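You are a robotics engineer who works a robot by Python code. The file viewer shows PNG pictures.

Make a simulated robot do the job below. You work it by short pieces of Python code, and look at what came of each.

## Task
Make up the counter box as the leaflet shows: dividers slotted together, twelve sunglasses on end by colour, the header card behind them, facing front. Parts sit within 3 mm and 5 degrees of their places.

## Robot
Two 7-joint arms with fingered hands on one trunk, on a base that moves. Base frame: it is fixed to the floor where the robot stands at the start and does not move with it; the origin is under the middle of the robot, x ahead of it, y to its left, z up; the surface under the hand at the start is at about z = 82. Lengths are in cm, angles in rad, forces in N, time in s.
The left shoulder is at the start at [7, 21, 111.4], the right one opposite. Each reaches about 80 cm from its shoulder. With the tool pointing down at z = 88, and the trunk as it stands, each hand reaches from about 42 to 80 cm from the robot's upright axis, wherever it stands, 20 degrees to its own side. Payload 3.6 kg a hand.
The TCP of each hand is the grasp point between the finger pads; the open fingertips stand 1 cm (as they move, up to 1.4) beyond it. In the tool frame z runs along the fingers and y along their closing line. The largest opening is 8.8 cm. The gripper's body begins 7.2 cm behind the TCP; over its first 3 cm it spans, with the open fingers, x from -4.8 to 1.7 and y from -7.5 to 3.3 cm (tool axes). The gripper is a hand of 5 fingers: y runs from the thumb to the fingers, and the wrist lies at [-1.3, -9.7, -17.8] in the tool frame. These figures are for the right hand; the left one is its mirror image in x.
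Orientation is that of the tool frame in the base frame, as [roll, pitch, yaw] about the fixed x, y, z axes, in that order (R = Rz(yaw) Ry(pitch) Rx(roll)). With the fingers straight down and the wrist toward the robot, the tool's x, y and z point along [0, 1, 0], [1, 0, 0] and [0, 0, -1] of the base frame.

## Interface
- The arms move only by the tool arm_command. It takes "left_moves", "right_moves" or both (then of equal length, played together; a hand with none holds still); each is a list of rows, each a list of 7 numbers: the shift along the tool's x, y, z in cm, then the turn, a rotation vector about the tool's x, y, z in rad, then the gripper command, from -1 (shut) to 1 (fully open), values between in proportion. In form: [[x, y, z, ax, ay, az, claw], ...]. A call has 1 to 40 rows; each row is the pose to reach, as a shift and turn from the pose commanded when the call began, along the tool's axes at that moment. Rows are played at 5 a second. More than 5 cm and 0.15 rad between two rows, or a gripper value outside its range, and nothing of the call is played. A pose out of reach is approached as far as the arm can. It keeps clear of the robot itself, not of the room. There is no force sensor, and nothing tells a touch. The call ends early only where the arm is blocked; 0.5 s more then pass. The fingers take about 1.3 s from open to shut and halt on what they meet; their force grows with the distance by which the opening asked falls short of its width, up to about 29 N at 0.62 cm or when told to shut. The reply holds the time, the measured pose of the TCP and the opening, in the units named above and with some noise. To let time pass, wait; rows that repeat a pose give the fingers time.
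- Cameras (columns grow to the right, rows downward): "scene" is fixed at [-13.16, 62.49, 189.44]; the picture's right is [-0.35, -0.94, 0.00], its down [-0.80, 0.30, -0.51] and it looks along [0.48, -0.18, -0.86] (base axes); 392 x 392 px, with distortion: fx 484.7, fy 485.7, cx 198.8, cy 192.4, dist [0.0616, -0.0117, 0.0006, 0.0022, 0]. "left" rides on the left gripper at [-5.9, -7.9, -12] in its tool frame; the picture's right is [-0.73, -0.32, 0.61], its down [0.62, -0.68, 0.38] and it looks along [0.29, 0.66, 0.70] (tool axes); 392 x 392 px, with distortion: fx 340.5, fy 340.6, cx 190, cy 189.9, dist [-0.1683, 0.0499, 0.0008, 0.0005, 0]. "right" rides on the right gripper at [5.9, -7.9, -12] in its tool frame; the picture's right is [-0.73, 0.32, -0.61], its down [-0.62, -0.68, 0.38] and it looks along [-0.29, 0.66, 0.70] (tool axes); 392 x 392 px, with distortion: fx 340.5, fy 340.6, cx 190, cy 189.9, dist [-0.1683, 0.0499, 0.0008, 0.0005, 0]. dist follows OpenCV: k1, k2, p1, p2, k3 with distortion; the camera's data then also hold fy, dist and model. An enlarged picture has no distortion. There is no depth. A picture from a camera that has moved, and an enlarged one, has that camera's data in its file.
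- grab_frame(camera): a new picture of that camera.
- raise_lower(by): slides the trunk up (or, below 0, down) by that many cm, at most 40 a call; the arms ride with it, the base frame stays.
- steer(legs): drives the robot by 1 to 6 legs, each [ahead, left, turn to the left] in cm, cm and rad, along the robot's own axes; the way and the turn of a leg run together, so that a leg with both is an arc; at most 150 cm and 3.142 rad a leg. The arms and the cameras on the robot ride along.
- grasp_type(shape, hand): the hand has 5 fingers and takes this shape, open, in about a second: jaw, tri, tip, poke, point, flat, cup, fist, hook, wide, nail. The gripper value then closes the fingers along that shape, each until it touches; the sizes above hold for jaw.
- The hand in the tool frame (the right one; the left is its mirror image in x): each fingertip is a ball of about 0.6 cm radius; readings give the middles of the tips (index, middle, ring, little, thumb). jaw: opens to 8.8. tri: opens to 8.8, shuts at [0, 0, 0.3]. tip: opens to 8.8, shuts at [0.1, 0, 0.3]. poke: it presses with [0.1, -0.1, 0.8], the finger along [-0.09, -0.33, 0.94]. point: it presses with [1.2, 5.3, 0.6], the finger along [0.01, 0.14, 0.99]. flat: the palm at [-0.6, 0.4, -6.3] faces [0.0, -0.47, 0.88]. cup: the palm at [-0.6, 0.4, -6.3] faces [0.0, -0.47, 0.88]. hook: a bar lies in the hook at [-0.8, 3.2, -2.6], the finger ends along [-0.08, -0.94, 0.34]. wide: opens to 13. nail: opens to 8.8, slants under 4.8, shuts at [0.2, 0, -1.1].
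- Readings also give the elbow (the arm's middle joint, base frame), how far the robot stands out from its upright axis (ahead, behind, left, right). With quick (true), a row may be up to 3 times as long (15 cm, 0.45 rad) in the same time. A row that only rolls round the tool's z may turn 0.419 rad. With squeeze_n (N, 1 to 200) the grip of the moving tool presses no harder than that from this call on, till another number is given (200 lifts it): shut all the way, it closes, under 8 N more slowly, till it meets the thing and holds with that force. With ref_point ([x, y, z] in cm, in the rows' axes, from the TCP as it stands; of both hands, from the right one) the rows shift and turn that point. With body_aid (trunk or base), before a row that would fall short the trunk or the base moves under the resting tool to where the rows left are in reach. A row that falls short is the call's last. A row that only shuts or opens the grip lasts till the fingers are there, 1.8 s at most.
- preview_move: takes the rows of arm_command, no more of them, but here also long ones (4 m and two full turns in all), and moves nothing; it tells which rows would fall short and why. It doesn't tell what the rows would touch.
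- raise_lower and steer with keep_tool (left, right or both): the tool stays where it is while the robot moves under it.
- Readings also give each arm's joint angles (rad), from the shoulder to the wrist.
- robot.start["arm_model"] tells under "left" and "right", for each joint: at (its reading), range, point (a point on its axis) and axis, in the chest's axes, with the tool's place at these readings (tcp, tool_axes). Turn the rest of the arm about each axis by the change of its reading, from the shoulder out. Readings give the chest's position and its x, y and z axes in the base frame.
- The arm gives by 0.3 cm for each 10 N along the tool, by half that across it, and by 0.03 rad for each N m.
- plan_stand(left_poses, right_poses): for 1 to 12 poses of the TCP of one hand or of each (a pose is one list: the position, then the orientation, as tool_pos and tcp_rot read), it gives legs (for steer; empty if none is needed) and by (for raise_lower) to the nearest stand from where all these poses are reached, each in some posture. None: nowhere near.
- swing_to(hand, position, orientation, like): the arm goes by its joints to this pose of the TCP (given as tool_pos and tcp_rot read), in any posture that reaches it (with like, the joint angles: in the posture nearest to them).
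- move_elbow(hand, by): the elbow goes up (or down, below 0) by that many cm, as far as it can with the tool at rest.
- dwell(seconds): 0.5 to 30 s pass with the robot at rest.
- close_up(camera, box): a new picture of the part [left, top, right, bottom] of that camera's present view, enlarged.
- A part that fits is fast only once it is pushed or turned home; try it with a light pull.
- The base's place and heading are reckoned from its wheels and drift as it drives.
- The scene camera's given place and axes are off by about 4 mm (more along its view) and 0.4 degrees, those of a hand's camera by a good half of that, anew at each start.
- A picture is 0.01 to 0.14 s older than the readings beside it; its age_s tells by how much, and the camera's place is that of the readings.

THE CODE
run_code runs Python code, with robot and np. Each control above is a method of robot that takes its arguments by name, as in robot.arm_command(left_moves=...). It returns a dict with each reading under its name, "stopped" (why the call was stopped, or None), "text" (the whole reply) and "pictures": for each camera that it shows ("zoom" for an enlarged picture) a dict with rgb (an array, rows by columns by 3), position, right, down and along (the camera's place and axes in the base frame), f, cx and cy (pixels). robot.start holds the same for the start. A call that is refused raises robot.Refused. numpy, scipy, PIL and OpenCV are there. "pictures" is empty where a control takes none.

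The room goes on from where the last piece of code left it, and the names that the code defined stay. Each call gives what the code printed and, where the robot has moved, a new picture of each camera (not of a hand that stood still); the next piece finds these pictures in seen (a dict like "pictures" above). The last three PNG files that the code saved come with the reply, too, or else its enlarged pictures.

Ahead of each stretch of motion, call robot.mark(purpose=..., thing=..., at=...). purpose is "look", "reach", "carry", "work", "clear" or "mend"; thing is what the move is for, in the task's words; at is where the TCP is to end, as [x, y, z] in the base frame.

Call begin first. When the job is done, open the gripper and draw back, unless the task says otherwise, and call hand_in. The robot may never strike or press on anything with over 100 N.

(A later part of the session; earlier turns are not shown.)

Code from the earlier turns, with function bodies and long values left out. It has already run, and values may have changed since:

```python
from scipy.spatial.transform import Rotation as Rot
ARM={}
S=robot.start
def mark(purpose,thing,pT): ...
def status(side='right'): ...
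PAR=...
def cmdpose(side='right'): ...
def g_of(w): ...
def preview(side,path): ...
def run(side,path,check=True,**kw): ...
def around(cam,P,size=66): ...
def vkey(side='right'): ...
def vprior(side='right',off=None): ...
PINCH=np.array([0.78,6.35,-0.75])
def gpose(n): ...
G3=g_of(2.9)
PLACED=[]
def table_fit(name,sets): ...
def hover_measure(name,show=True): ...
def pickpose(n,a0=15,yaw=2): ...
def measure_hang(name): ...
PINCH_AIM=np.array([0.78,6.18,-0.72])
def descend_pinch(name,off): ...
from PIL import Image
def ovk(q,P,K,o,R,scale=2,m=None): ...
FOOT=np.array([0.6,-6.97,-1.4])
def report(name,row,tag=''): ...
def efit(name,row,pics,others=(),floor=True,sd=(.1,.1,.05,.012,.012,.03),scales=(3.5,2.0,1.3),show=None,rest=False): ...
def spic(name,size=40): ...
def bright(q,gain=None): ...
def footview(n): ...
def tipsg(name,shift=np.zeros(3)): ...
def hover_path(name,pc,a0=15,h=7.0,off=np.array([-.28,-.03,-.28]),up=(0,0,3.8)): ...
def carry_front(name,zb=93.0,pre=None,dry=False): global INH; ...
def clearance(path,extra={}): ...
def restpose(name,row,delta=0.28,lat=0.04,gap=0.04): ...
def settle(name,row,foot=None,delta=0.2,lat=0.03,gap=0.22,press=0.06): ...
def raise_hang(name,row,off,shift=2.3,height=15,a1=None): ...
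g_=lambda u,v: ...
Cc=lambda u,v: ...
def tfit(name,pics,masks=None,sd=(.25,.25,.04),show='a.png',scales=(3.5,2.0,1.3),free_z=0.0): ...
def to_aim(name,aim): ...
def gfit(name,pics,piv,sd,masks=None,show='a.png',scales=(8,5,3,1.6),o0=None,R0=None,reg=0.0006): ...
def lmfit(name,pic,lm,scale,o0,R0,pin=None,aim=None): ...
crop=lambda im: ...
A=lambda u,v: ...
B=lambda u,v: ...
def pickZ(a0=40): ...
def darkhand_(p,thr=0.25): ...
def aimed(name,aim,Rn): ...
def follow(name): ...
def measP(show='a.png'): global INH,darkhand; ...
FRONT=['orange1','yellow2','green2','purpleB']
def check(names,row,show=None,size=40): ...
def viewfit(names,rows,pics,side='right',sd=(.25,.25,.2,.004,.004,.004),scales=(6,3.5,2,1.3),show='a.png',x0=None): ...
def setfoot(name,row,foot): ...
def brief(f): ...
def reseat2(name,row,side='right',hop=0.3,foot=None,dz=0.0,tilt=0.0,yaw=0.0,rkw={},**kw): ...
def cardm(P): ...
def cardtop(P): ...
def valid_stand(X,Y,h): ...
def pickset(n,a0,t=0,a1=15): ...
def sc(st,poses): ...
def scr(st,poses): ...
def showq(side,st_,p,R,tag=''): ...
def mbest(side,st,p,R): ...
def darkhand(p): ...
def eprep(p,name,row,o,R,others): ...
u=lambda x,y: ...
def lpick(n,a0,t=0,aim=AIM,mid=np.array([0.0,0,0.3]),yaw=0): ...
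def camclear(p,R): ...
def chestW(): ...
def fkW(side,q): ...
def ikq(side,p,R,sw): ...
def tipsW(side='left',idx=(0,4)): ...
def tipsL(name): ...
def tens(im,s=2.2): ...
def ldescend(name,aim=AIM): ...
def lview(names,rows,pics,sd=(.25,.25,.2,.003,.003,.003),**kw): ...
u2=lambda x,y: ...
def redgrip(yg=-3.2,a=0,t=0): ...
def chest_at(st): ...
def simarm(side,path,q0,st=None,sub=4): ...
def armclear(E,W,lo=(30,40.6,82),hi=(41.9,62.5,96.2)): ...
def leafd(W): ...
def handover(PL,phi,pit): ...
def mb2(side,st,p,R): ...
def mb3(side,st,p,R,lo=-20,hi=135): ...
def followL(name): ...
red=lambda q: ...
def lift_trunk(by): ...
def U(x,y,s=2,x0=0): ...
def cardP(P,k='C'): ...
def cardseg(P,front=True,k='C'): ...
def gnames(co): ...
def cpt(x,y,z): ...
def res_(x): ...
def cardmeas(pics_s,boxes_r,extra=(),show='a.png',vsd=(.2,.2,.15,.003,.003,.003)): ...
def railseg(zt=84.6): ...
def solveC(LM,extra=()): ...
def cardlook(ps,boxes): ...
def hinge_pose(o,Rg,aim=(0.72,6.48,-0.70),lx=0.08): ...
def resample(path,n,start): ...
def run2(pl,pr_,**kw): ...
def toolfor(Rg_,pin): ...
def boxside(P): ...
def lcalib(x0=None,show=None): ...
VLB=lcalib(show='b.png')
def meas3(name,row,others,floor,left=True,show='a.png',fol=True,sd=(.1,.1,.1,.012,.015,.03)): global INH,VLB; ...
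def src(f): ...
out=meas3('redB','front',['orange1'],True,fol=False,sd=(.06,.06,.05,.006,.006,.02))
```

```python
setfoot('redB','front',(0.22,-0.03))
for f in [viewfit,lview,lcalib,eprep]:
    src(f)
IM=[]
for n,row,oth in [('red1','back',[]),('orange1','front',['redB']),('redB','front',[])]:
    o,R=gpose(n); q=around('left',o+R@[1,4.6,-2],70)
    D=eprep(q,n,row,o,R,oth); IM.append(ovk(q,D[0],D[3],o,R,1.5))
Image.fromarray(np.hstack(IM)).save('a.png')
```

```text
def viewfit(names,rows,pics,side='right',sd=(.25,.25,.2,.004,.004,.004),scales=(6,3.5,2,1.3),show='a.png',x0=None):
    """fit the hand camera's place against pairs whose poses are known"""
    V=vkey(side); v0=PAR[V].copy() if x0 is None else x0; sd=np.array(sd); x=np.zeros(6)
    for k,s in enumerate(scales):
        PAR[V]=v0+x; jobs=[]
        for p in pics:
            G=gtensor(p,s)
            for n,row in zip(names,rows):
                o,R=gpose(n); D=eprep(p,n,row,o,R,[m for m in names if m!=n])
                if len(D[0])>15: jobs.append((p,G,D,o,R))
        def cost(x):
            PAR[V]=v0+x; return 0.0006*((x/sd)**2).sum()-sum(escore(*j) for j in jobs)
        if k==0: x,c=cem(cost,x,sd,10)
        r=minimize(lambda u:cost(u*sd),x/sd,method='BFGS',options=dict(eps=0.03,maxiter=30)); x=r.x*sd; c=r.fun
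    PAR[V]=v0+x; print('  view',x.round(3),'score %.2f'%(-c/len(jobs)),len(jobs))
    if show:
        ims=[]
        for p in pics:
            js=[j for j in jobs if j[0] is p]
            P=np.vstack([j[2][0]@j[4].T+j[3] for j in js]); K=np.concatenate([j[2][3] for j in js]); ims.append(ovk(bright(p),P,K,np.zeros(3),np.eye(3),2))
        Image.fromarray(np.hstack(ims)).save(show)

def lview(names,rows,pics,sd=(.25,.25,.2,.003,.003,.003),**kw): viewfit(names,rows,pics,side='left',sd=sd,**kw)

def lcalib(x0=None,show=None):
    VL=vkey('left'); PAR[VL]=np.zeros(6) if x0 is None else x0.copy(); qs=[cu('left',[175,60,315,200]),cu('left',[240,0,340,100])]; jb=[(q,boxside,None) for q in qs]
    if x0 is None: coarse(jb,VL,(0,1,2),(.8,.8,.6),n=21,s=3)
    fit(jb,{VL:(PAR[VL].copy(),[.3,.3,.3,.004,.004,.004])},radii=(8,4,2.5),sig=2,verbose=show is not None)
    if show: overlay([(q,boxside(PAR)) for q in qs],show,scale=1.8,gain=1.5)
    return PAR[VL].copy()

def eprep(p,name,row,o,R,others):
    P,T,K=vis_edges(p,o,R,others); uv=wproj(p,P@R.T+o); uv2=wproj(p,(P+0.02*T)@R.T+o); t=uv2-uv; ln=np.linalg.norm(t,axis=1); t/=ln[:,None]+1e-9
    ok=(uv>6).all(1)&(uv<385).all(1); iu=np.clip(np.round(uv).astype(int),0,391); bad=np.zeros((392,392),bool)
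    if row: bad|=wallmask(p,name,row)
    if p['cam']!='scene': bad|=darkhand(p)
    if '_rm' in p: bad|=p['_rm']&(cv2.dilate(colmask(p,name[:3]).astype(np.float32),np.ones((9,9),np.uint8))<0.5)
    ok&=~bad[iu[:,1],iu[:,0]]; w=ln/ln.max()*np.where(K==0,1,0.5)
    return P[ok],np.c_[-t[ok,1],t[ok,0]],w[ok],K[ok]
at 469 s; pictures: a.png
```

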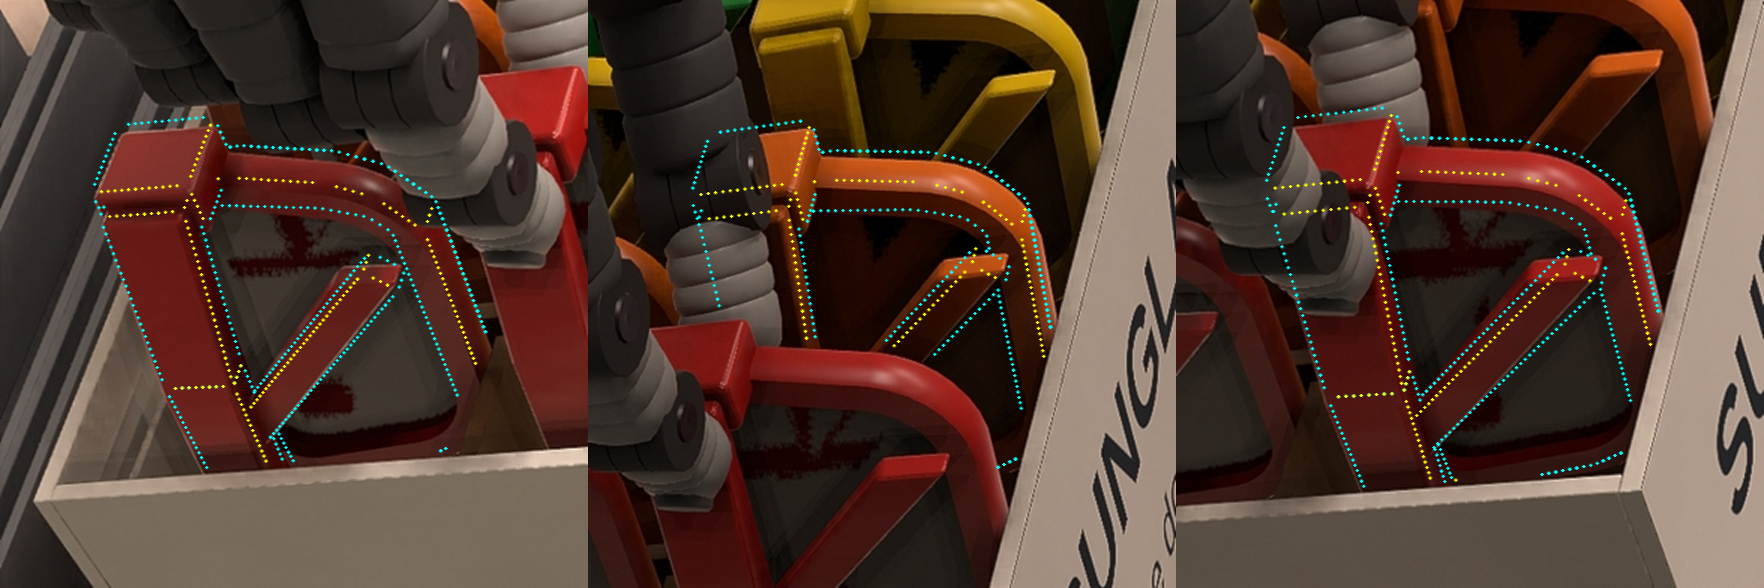

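```python
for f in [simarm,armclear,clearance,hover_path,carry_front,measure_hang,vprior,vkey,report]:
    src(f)
p,R=pickpose('blueB',15); print(p,R.round(3)); print(PINCH_AIM,PINCH,FOOT)
print(cmdpose()); print(gpose('blueB'))
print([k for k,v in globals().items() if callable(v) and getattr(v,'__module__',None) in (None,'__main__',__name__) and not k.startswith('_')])
```

```text
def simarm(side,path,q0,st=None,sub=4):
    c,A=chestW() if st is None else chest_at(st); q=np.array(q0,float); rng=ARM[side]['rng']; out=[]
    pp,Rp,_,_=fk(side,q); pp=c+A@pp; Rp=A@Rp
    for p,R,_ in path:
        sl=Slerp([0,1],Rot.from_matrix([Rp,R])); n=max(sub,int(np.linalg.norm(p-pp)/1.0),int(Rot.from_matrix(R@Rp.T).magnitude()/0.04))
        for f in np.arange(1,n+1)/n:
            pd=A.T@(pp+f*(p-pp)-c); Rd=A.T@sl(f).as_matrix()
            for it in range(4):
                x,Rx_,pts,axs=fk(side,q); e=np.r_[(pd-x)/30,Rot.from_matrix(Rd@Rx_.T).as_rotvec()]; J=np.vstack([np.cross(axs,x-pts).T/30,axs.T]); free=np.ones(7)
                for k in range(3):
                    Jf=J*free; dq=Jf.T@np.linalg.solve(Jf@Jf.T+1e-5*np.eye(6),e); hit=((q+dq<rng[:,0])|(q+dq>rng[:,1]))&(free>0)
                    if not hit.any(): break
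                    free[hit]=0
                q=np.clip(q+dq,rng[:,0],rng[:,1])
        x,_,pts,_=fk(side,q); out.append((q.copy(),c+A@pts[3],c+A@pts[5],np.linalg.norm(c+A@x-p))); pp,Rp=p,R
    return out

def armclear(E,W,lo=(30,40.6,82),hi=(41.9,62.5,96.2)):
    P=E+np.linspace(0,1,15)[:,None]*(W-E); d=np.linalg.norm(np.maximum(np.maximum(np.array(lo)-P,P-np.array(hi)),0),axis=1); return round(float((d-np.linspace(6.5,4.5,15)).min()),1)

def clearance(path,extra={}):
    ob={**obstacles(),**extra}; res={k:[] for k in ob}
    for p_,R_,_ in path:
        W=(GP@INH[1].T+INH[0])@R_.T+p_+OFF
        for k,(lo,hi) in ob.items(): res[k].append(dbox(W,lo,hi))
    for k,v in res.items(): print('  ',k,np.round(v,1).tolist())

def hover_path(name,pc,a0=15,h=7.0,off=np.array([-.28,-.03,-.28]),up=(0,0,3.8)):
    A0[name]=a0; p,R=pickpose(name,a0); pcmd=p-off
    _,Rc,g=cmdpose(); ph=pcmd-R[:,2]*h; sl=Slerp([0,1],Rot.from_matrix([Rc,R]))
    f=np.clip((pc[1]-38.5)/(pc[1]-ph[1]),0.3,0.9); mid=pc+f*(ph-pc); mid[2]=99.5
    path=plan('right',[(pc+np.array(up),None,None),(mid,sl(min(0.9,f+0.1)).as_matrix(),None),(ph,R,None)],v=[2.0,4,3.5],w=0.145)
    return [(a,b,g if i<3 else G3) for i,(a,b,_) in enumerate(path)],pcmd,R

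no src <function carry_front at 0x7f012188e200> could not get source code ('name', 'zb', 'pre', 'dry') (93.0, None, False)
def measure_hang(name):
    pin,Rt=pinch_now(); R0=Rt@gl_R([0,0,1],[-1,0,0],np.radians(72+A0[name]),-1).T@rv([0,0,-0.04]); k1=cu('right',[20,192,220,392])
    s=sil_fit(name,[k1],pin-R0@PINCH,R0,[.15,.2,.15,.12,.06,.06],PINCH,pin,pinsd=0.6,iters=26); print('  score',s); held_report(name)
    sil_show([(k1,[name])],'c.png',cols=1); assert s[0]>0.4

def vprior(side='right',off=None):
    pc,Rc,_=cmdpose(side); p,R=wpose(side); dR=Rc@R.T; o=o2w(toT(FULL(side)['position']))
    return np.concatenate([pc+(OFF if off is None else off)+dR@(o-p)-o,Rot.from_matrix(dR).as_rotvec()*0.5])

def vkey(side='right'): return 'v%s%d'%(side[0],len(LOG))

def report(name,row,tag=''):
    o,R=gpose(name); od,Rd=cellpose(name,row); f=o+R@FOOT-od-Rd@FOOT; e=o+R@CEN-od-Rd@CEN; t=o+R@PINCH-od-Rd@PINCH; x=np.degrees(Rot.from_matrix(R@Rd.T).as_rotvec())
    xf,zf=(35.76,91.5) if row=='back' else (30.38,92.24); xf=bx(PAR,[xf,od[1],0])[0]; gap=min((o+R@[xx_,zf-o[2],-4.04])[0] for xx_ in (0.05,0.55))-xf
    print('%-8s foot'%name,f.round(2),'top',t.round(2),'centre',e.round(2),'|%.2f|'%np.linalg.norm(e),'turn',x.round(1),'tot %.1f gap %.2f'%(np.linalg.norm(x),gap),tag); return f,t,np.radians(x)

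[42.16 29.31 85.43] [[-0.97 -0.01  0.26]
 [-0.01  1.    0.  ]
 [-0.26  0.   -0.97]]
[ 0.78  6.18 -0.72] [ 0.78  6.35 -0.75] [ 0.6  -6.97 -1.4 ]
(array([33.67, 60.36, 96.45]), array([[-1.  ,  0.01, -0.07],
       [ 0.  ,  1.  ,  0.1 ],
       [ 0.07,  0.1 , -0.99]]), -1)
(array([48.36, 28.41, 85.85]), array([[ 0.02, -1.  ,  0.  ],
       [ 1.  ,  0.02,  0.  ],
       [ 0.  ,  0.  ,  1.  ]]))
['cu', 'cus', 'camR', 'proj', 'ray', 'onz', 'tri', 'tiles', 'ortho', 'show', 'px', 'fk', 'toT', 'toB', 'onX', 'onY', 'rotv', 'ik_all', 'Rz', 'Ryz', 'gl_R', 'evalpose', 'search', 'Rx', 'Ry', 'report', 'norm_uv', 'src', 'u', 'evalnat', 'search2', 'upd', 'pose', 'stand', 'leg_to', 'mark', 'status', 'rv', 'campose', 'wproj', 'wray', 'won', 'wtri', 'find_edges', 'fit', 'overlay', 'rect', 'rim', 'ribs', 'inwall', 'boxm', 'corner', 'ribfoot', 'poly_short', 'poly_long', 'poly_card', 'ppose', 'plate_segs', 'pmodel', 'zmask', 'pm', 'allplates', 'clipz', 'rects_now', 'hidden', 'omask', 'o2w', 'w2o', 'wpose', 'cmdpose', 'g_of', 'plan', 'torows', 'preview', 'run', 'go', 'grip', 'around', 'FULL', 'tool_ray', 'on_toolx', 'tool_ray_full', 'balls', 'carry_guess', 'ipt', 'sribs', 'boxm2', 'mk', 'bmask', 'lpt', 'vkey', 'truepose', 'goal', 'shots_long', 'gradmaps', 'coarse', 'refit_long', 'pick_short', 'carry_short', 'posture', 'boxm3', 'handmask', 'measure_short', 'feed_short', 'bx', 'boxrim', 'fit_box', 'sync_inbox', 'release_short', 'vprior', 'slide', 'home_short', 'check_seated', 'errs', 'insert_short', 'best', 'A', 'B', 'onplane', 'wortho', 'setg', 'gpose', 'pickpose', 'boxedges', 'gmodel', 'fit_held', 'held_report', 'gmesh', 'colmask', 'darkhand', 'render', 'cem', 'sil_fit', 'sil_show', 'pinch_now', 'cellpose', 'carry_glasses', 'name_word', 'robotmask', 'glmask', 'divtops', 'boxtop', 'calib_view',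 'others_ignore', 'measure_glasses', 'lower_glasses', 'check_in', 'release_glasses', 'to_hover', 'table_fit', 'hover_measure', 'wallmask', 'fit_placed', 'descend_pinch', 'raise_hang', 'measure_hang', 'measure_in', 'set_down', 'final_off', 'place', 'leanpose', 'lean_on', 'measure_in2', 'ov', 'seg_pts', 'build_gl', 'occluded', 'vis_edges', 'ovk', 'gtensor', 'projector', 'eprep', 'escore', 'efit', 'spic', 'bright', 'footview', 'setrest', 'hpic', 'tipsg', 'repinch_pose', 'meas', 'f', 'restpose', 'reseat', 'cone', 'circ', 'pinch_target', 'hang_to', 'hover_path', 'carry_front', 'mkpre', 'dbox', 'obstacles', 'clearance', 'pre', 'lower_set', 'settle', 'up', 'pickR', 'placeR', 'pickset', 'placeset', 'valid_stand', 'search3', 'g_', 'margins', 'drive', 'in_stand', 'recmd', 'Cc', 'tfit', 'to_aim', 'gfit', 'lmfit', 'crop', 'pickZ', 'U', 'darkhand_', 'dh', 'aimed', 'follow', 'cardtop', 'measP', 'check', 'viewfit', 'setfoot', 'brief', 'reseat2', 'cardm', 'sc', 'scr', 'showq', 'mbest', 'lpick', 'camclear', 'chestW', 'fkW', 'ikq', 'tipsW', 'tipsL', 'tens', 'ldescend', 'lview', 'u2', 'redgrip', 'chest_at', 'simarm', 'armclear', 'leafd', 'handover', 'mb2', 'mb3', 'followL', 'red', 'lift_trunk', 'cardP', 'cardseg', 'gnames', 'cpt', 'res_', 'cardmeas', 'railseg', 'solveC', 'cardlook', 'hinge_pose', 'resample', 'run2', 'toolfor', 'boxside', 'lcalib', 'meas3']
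at 469 s; pictures: none, as the robot has not moved
```

```python
pc,Rc,_=cmdpose(); mark('clear','red sunglasses',pc+[0,0,4])
run('right',[(pc+[0,0.05,0],Rc,g_of(2.0)),(pc+[0,0.12,0],Rc,g_of(2.0))])
if 'redB' not in PLACED: PLACED.append('redB')
status('right')
o,R=restpose('redB','front',delta=0.22,lat=-0.02,gap=0.02); PAR['redB']=np.r_[o,Rot.from_matrix(R).as_rotvec()]
out=meas3('redB','front',['orange1'],True,fol=False,left=False)
print(tipsg('redB') if True else '')
```

```text
t 470.8 rows 2 at [33.35, 60.39, 95.77] err [-0.33, -0.09, -0.68] rot [-0.006, -0.001, -0.003] w 2.06 q [1.42, 0.48, -2.05, 1.72, 1.88, -0.4, -0.65]
t 470.8 right T [33.17 60.86 95.96] y [0.013, 0.996, 0.091] z [-0.07, 0.092, -0.993] w 2.06 q [ 1.42  0.48 -2.05  1.72  1.88 -0.4  -0.65] E [ 27.  26. 127.] stand [ -8.2   58.91  -0.01 133.25]
redB     foot [ 0.34 -0.28  0.02] top [-0.57  0.06  0.02] centre [-0.12 -0.09 -0.06] |0.16| turn [-1.5 -3.9 -0.8] tot 4.3 gap 0.13 score 0.53
  tips [[2.56, 6.44, -1.11], [-0.7, 6.27, -1.17]] normal in tool [-0.015, 0.993, 0.115] long in tool [0.134, 0.116, -0.984]
[[ 2.56  6.44 -1.11]
 [-0.7   6.27 -1.17]]
at 471 s; pictures: scene, right, a.png, b.png
```

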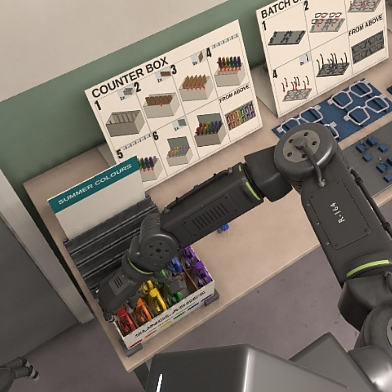

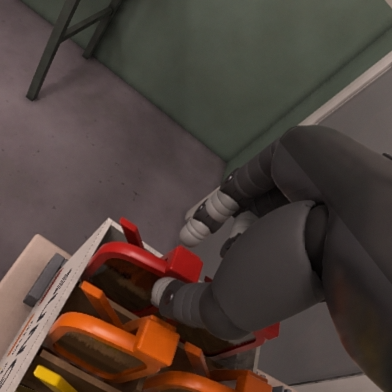

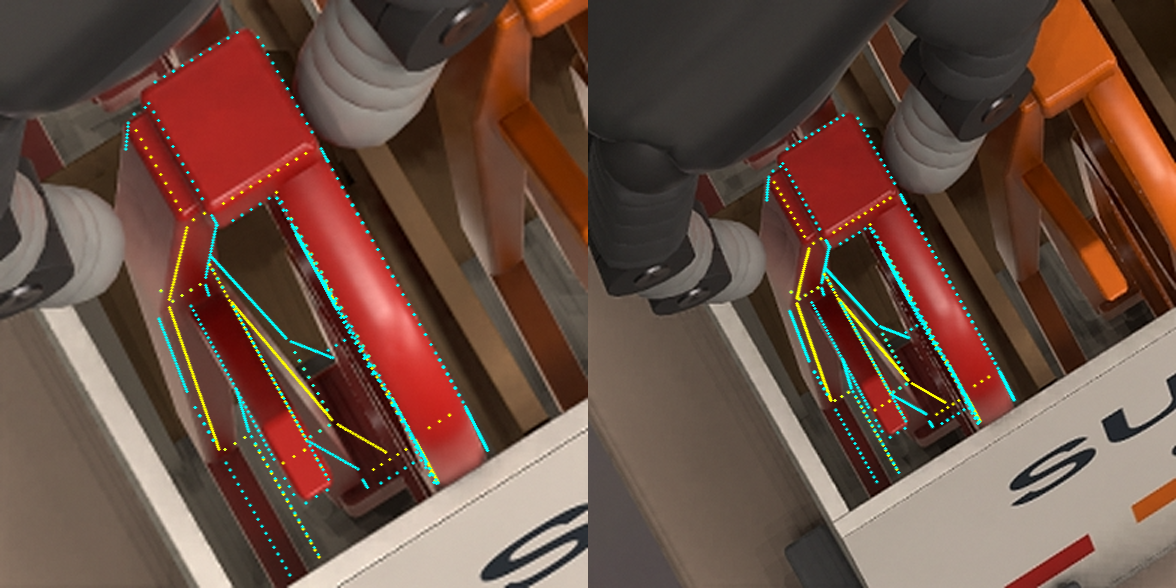

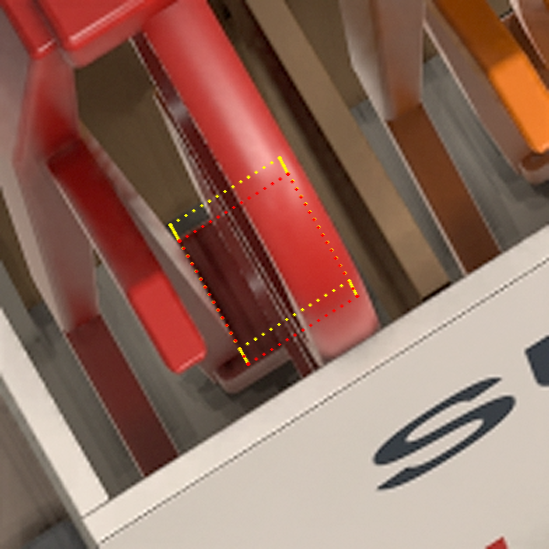

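```python
o,R=restpose('redB','front',delta=0.22,lat=-0.02,gap=0.08); PAR['redB']=np.r_[o,Rot.from_matrix(R).as_rotvec()]
Image.fromarray(footview('redB')).save('c.png')
out,ims=efit('redB','front',[spic('redB',30),spic('redB',44)],others=['orange1'],floor=True,sd=(.08,.08,.05,.004,.004,.02),scales=(2.5,1.8,1.3))
Image.fromarray(np.hstack(ims)).save('a.png'); Image.fromarray(footview('redB')).save('b.png')
```

```text
redB     foot [ 0.3  -0.01  0.  ] top [-0.56  0.08  0.02] centre [-0.15  0.03 -0.05] |0.16| turn [-0.4 -3.7  0.3] tot 3.8 gap 0.13 score 0.60
at 471 s; pictures: c.png, a.png, b.png
```

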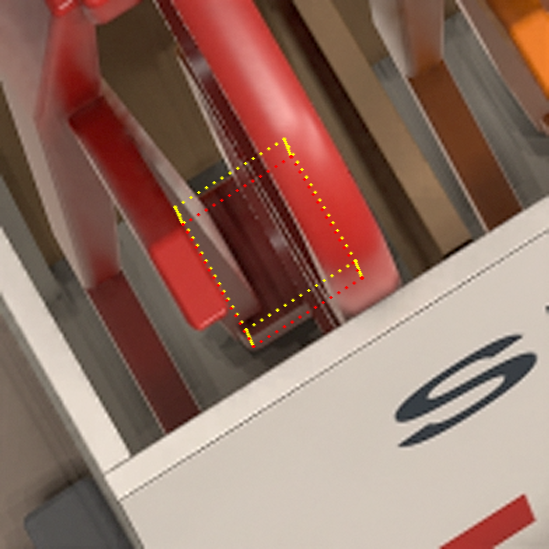

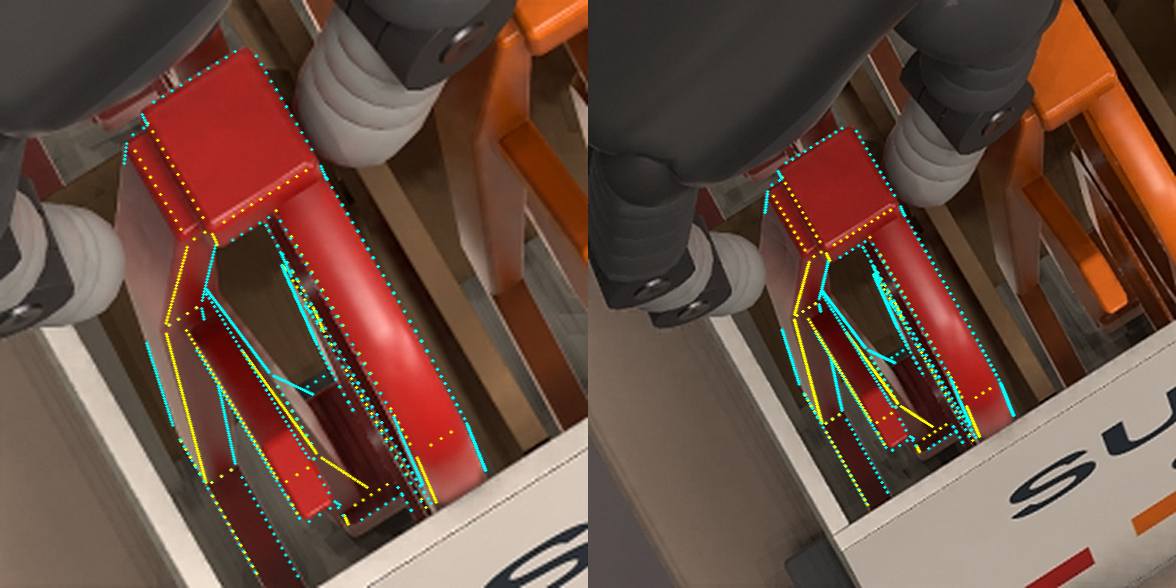

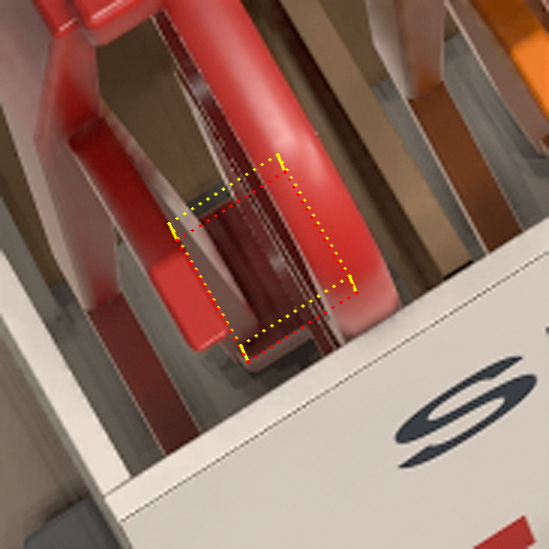

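```python
FRONT.append('redB') if 'redB' not in FRONT else None
table_fit.__code__.co_varnames[:table_fit.__code__.co_argcount]
q=around('scene',gpose('blueB')[0],40); q=bright(q); o,R=gpose('blueB'); D=eprep(q,'blueB',None,o,R,[]); Image.fromarray(ovk(q,D[0],D[3],o,R,1.5)).save('a.png')
pc,Rc,_=cmdpose(); path,pcmd,Rp=hover_path('blueB',pc)
for a,b,g in path: print(a.round(1),round(g,2))
print(preview('right',path))
for q_,E,W,e in simarm('right',path,S['right_joints'] if 'right_joints' in S else None): print(q_.round(2),E.round(0),W.round(0),round(e,2),armclear(E,W))
```

```text
[33.7 60.5 97.1] -0.55
[33.7 60.5 98.8] -0.55
[ 33.9  59.3 100.1] -0.55
[ 34.7  55.9 100.1] -0.34
[ 35.5  52.2 100. ] -0.34
[36.4 48.5 99.8] -0.34
[37.2 44.8 99.7] -0.34
[38.  41.1 99.6] -0.34
[38.7 37.8 98.8] -0.34
[39.3 35.1 96.9] -0.34
[39.9 32.6 95. ] -0.34
[40.4 30.2 93.1] -0.34
[40.6 29.3 92.5] -0.34
every row is in reach
Traceback (most recent call last):
  File "code327", line 7, in <module>
    for q_,E,W,e in simarm('right',path,S['right_joints'] if 'right_joints' in S else None): print(q_.round(2),E.round(0),W.round(0),round(e,2),armclear(E,W))
                    ~~~~~~^^^^^^^^^^^^^^^^^^^^^^^^^^^^^^^^^^^^^^^^^^^^^^^^^^^^^^^^^^^^^^^^^
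  File "code277", line 5, in simarm
    pp,Rp,_,_=fk(side,q); pp=c+A@pp; Rp=A@Rp
              ~~^^^^^^^^
  File "code6", line 18, in fk
    Ri=Rot.from_rotvec(a*(q[i]-m['at'][i])).as_matrix()
                          ~^^^
IndexError: too many indices for array: array is 0-dimensional, but 1 were indexed
at 471 s; pictures: scene, a.png
```

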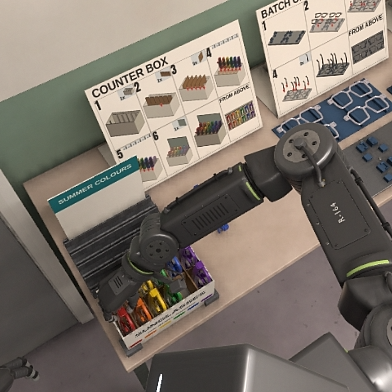

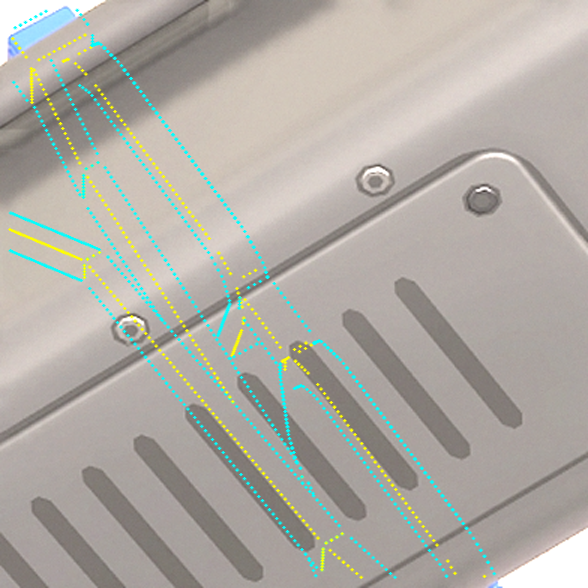

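```python
print([k for k in S.keys() if k not in ('text','pictures')])
QK=[k for k in S.keys() if 'right' in k and 'joint' in k][0]
for q_,E,W,e in simarm('right',path,S[QK]): print(q_.round(2),E.round(0),W.round(0),round(e,2),armclear(E,W))
```

```text
['stopped', 'clock', 'left_tool_pos', 'left_tcp_rot', 'left_width', 'left_shape', 'left_fingertips', 'left_joint angles', 'left_elbow', 'right_tool_pos', 'right_tcp_rot', 'right_width', 'right_shape', 'right_fingertips', 'right_joint angles', 'right_elbow', "right joints allow a turn about the tool's z of", 'trunk travel left (down, up)', 'robot x, y, heading', 'stands out', 'chest position', 'chest axes']
[ 1.44  0.48 -2.03  1.73  1.9  -0.42 -0.65] [ 27.  25. 128.] [ 36.  49. 114.] 0.0 13.0
[ 1.48  0.49 -2.03  1.76  1.91 -0.43 -0.62] [ 27.  25. 129.] [ 36.  49. 115.] 0.0 14.8
[ 1.51  0.53 -2.03  1.8   1.9  -0.45 -0.62] [ 27.  24. 130.] [ 36.  48. 117.] 0.0 16.1
[ 1.52  0.63 -2.03  1.83  1.9  -0.47 -0.7 ] [ 25.  21. 130.] [ 36.  45. 117.] 0.0 16.3
[ 1.52  0.73 -2.03  1.85  1.9  -0.49 -0.79] [ 24.  19. 130.] [ 36.  41. 117.] 0.0 16.4
[ 1.51  0.83 -2.01  1.86  1.91 -0.52 -0.91] [ 22.  16. 130.] [ 36.  38. 117.] 0.0 16.6
[ 1.49  0.92 -1.99  1.85  1.94 -0.55 -1.03] [ 20.  14. 130.] [ 36.  34. 117.] 0.0 17.3
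[ 1.47  1.   -1.97  1.83  1.97 -0.58 -1.17] [ 18.  13. 130.] [ 36.  31. 117.] 0.0 18.5
[ 1.44  1.06 -1.94  1.79  2.02 -0.6  -1.31] [ 16.  12. 130.] [ 37.  28. 116.] 0.0 19.3
[ 1.37  1.08 -1.91  1.71  2.09 -0.61 -1.47] [ 15.  11. 129.] [ 37.  25. 114.] 0.0 19.4
[ 1.3   1.09 -1.87  1.62  2.16 -0.62 -1.62] [ 15.  11. 128.] [ 37.  23. 112.] 0.0 19.7
[ 1.22  1.08 -1.83  1.52  2.24 -0.64 -1.76] [ 15.  11. 127.] [ 37.  20. 111.] 0.0 20.3
[ 1.2   1.08 -1.81  1.49  2.26 -0.65 -1.81] [ 14.  11. 126.] [ 37.  20. 110.] 0.0 20.6
at 471 s; pictures: none, as the robot has not moved
```

```python
print(ARM['right']['rng'].round(2).tolist())
ext=path+[(pcmd,Rp,G3)]
print(simarm('right',ext,S[QK])[-1])
mark('reach','blue sunglasses',pcmd)
run('right',path); status('right')
off=hover_measure('blueB')
```

```text
[[-1.15, 2.97], [-0.4, 2.57], [-2.57, 2.57], [0.03, 2.51], [-2.86, 2.86], [-1.41, 1.41], [-3.0, 3.0]]
(array([ 1.02,  0.9 , -1.73,  1.18,  2.4 , -0.67, -2.03]), array([ 16.9 ,  14.82, 121.56]), array([ 39.21,  19.61, 103.23]), np.float64(0.005236356257911584))
t 474.3 rows 13 at [40.67, 29.16, 91.93] err [0.04, -0.15, -0.55] rot [-0.005, -0.003, 0.004] w 2.63 q [1.18, 1.08, -1.8, 1.48, 2.26, -0.64, -1.82]
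t 474.3 right T [40.48 29.62 92.12] y [-0.019, 1.0, -0.005] z [0.262, -0.0, -0.965] w 2.63 q [ 1.18  1.08 -1.8   1.48  2.25 -0.64 -1.82] E [ 14.  12. 126.] stand [ -8.2   58.91  -0.01 133.18]
  off [-0.   -0.34 -0.48]
at 474 s; pictures: scene, right, b.png
```

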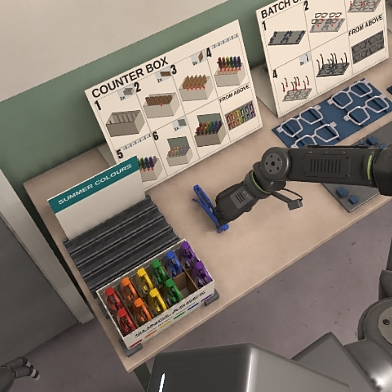

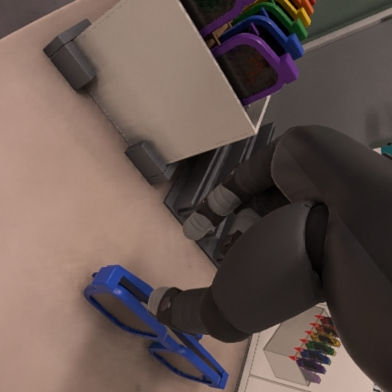

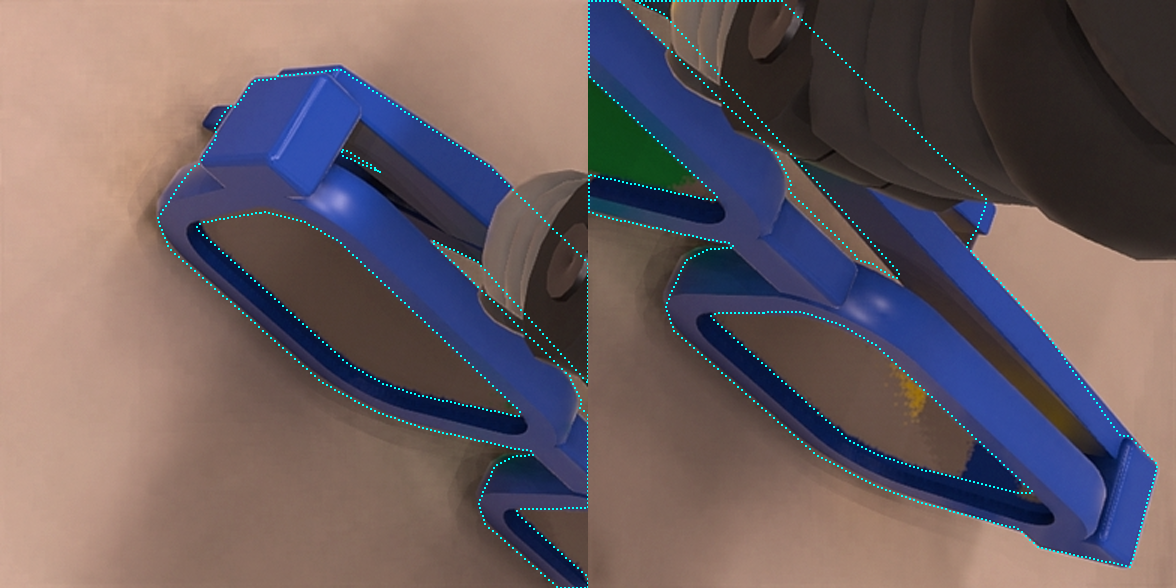

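```python
print(FRONT,PLACED)
check(['redB','orange1','yellow2','green2','purpleB'],'front','a.png')
q=around('scene',gpose('blueB')[0],40); o,R=gpose('blueB'); D=eprep(q,'blueB',None,o,R,[]); Image.fromarray(ovk(bright(q),D[0],D[3],o,R,1.5)).save('c.png')
```

```text
['orange1', 'yellow2', 'green2', 'purpleB', 'redB'] ['red1', 'orange2', 'green1', 'blue1', 'purple2', 'yellow1', 'orange1', 'yellow2', 'green2', 'purpleB', 'redB']
redB     foot [ 0.35 -0.03  0.01] top [-0.57  0.1   0.02] centre [-0.13  0.03 -0.05] |0.15| turn [-0.6 -3.9  0.5] tot 4.0 gap 0.15 score 0.59
orange1  foot [0.6 0.  0. ] top [-0.58  0.04  0.01] centre [-0.02  0.02 -0.08] |0.08| turn [-0.2 -5.1  0.3] tot 5.1 gap 0.20 score 0.64
yellow2  foot [0.26 0.07 0.  ] top [-0.56  0.11  0.02] centre [-0.17  0.08 -0.05] |0.20| turn [-0.2 -3.5  0.6] tot 3.6 gap 0.12 score 0.63
green2   foot [ 0.22 -0.11  0.  ] top [-0.51 -0.02  0.02] centre [-0.17 -0.07 -0.04] |0.19| turn [-0.4 -3.1  0.8] tot 3.2 gap 0.15 score 0.57
purpleB  foot [ 0.17 -0.09  0.01] top [-0.57  0.08  0.02] centre [-0.21  0.02 -0.04] |0.21| turn [-0.7 -3.2 -1.2] tot 3.5 gap 0.08 score 0.54
at 474 s; pictures: a.png, c.png
```

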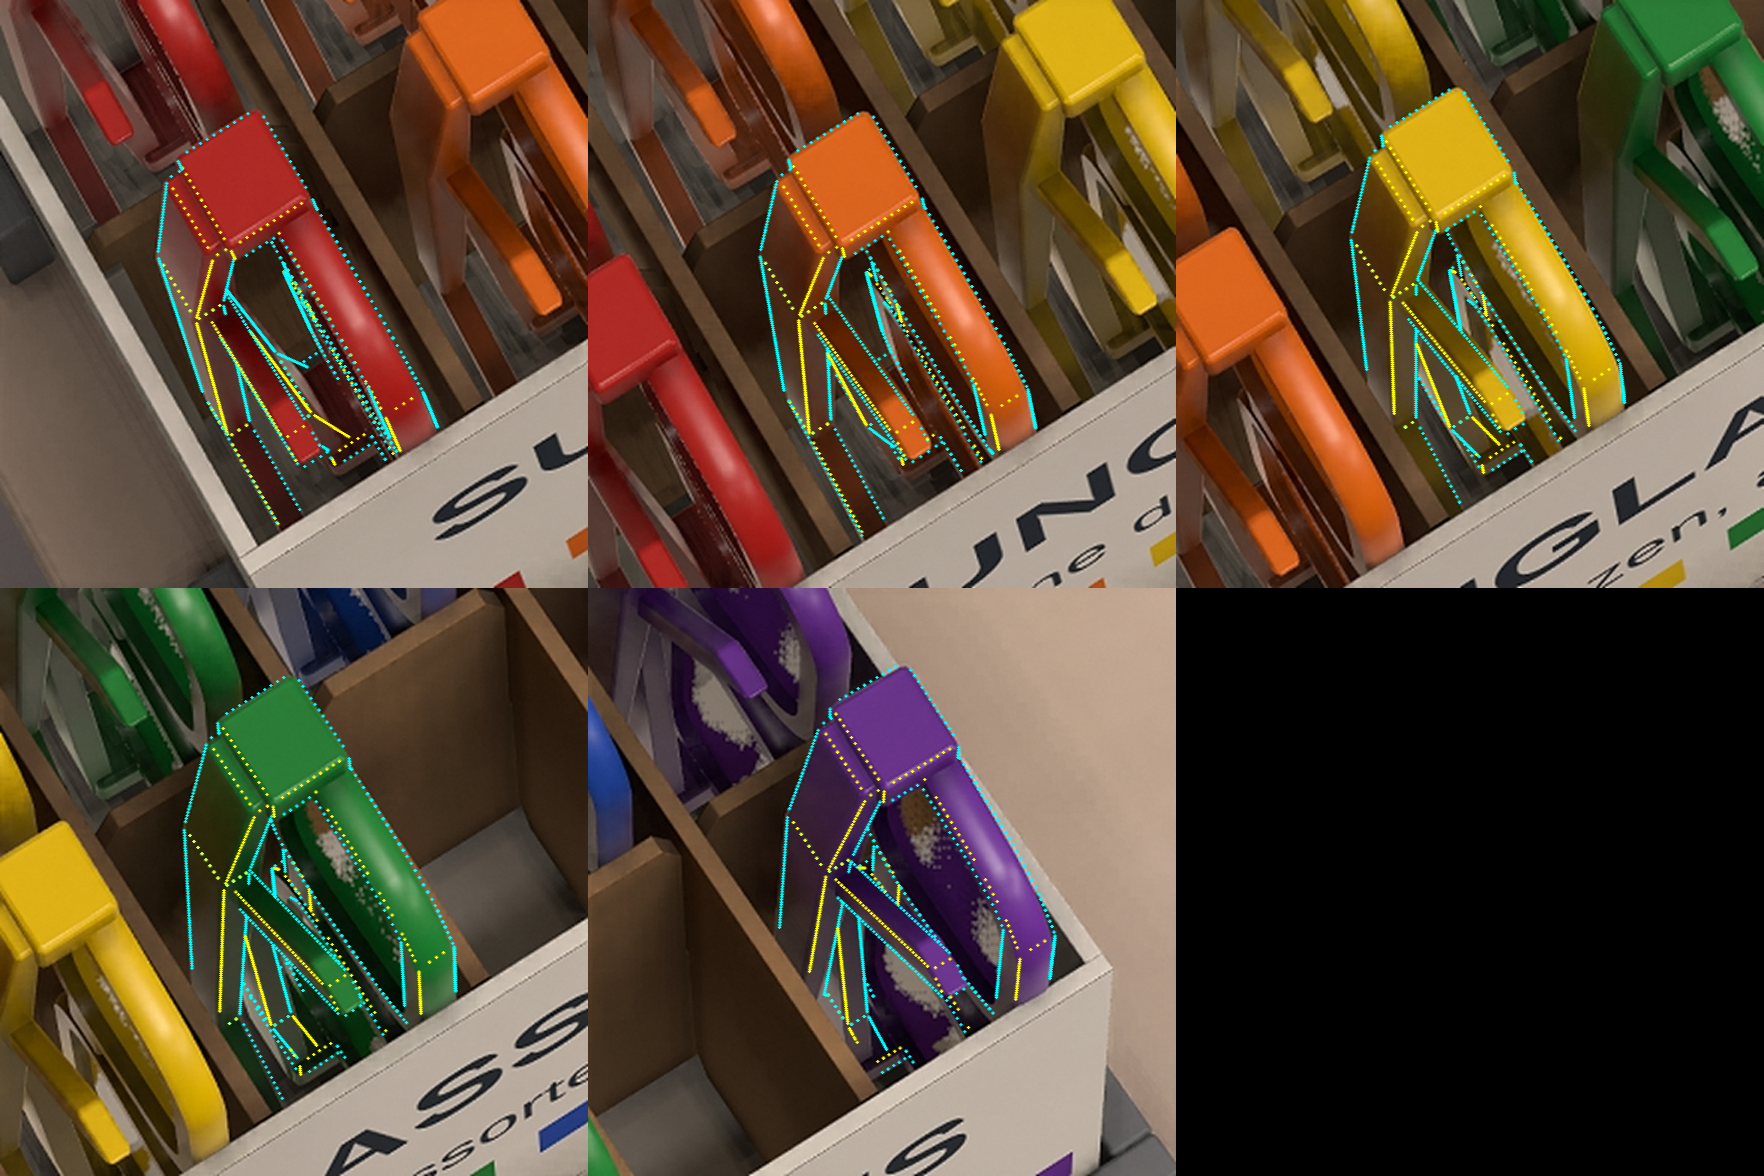

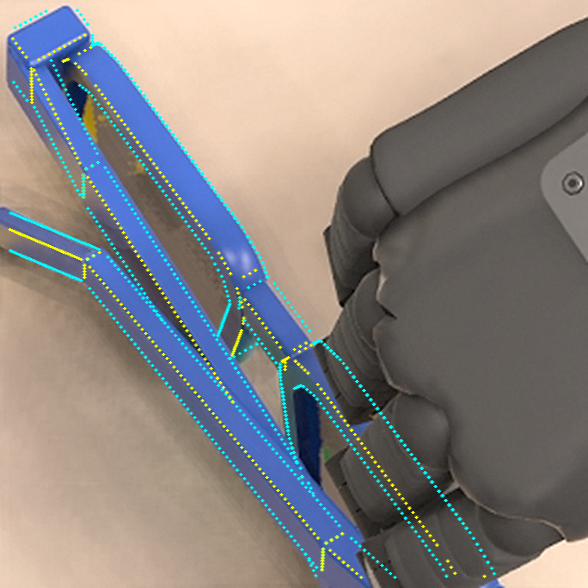

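```python
setfoot('orange1','front',(0.28,0.0)); report('orange1','front')
Image.fromarray(np.hstack([footview(n) for n in ['orange1','yellow2','green2']])).save('a.png')
```

```text
orange1  foot [ 0.28 -0.   -0.01] top [-0.58  0.04  0.01] centre [-0.17  0.01 -0.06] |0.18| turn [-0.2 -3.7  0.3] tot 3.7 gap 0.11
at 474 s; pictures: a.png
```

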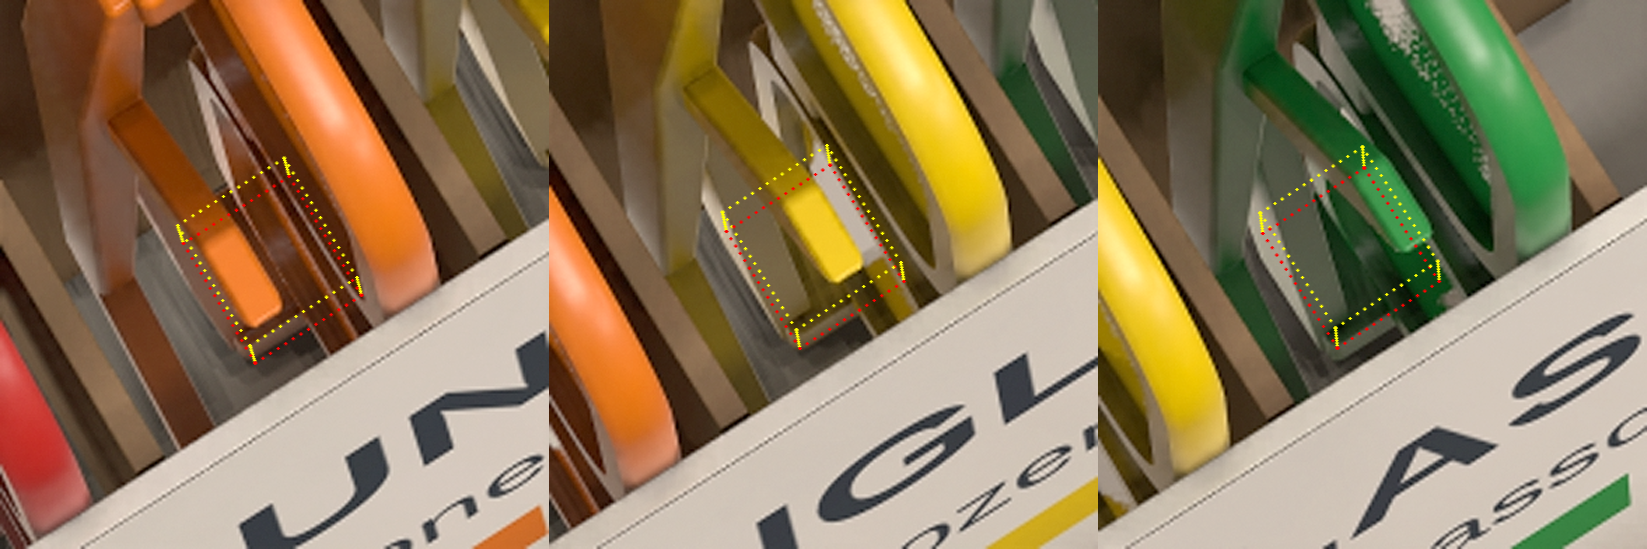

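```python
off2=descend_pinch('blueB',off); status('right')
```

```text
t 476.1 rows 6 at [42.04, 29.7, 85.27] err [-0.12, 0.06, -0.65] rot [-0.005, -0.003, 0.004] w 2.63 q [1.03, 0.92, -1.75, 1.23, 2.38, -0.64, -2.01]
  tips in glasses frame [[3.13, 6.36, -0.9], [-0.89, 6.21, -0.72]]
  off [-0.17 -0.   -0.52]
t 476.1 right T [41.85 30.17 85.46] y [-0.019, 1.0, -0.005] z [0.262, -0.0, -0.965] w 2.63 q [ 1.03  0.92 -1.75  1.23  2.38 -0.64 -2.01] E [ 16.  15. 122.] stand [ -8.2   58.91  -0.01 132.86]
at 476 s; pictures: scene, right, b.png
```

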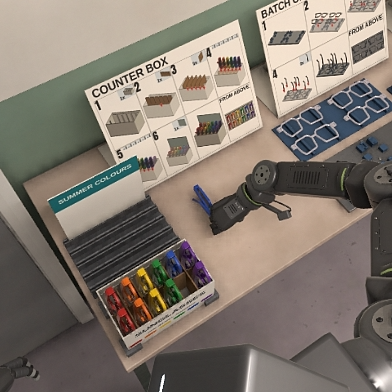

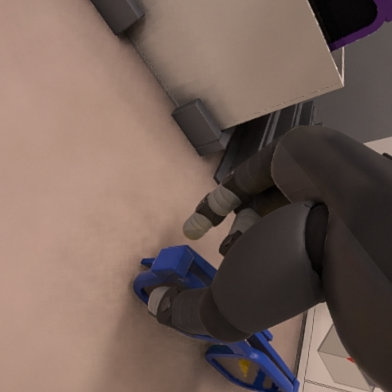

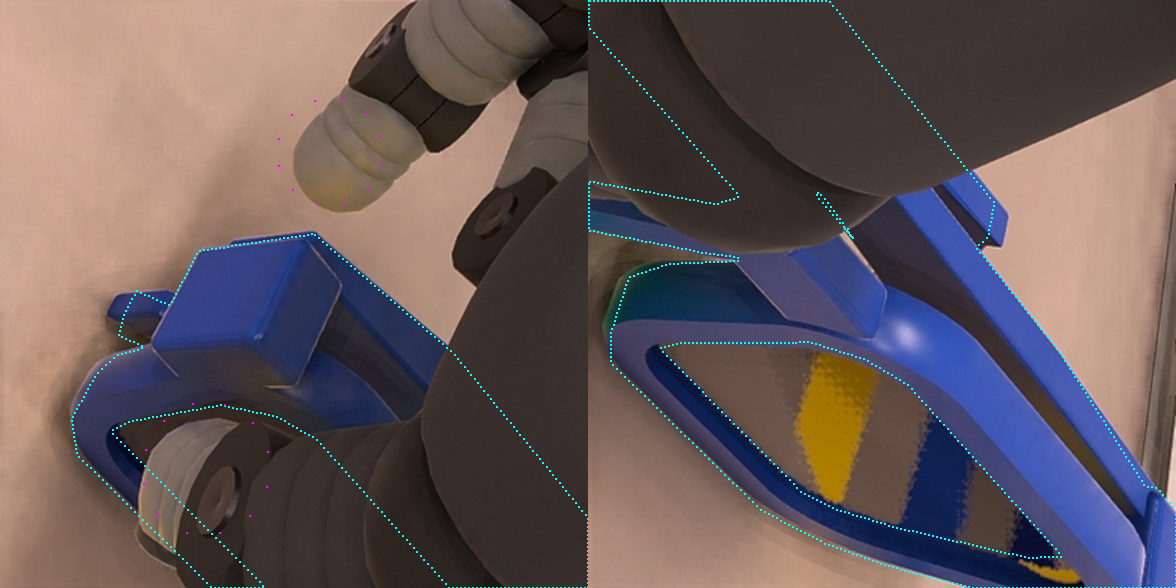

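```python
o,Rg=gpose('blueB'); pc,Rc,g=cmdpose()
run('right',[(pc-Rg@np.array([0.3,0.1,-0.05]),Rc,g)])
raise_hang('blueB','front',off2); status('right')
```

```text
t 476.8 rows 1 at [42.09, 29.25, 85.53] err [-0.16, -0.09, -0.44] rot [-0.005, -0.003, 0.004] w 2.63 q [1.03, 0.92, -1.74, 1.22, 2.38, -0.65, -2.02]
t 477.9 rows 1 at [42.1, 29.25, 85.51] err [-0.15, -0.09, -0.46] rot [-0.005, -0.003, 0.004] w 1.07 q [1.03, 0.92, -1.74, 1.22, 2.38, -0.65, -2.02]
t 480.5 rows 11 at [44.45, 29.24, 100.49] err [-0.1, -0.05, -0.48] rot [-0.005, -0.003, 0.004] w 1.09 q [1.4, 1.09, -1.8, 1.5, 2.21, -0.81, -1.66]
  score [0.69]
  tips in glasses frame [[1.8, 6.4, -0.97], [-0.43, 6.3, -0.96]] long axis [-0.252, 0.077, 0.965] in tool [-0.009, 0.079, -0.997] normal in tool [-0.013, 0.997, 0.079]
t 480.5 right T [ 44.26  29.71 100.68] y [-0.019, 1.0, -0.005] z [0.262, -0.0, -0.965] w 1.09 q [ 1.4   1.09 -1.8   1.5   2.21 -0.81 -1.66] E [ 15.  12. 129.] stand [ -8.2   58.91  -0.01 132.99]
at 480 s; pictures: scene, right, c.png
```

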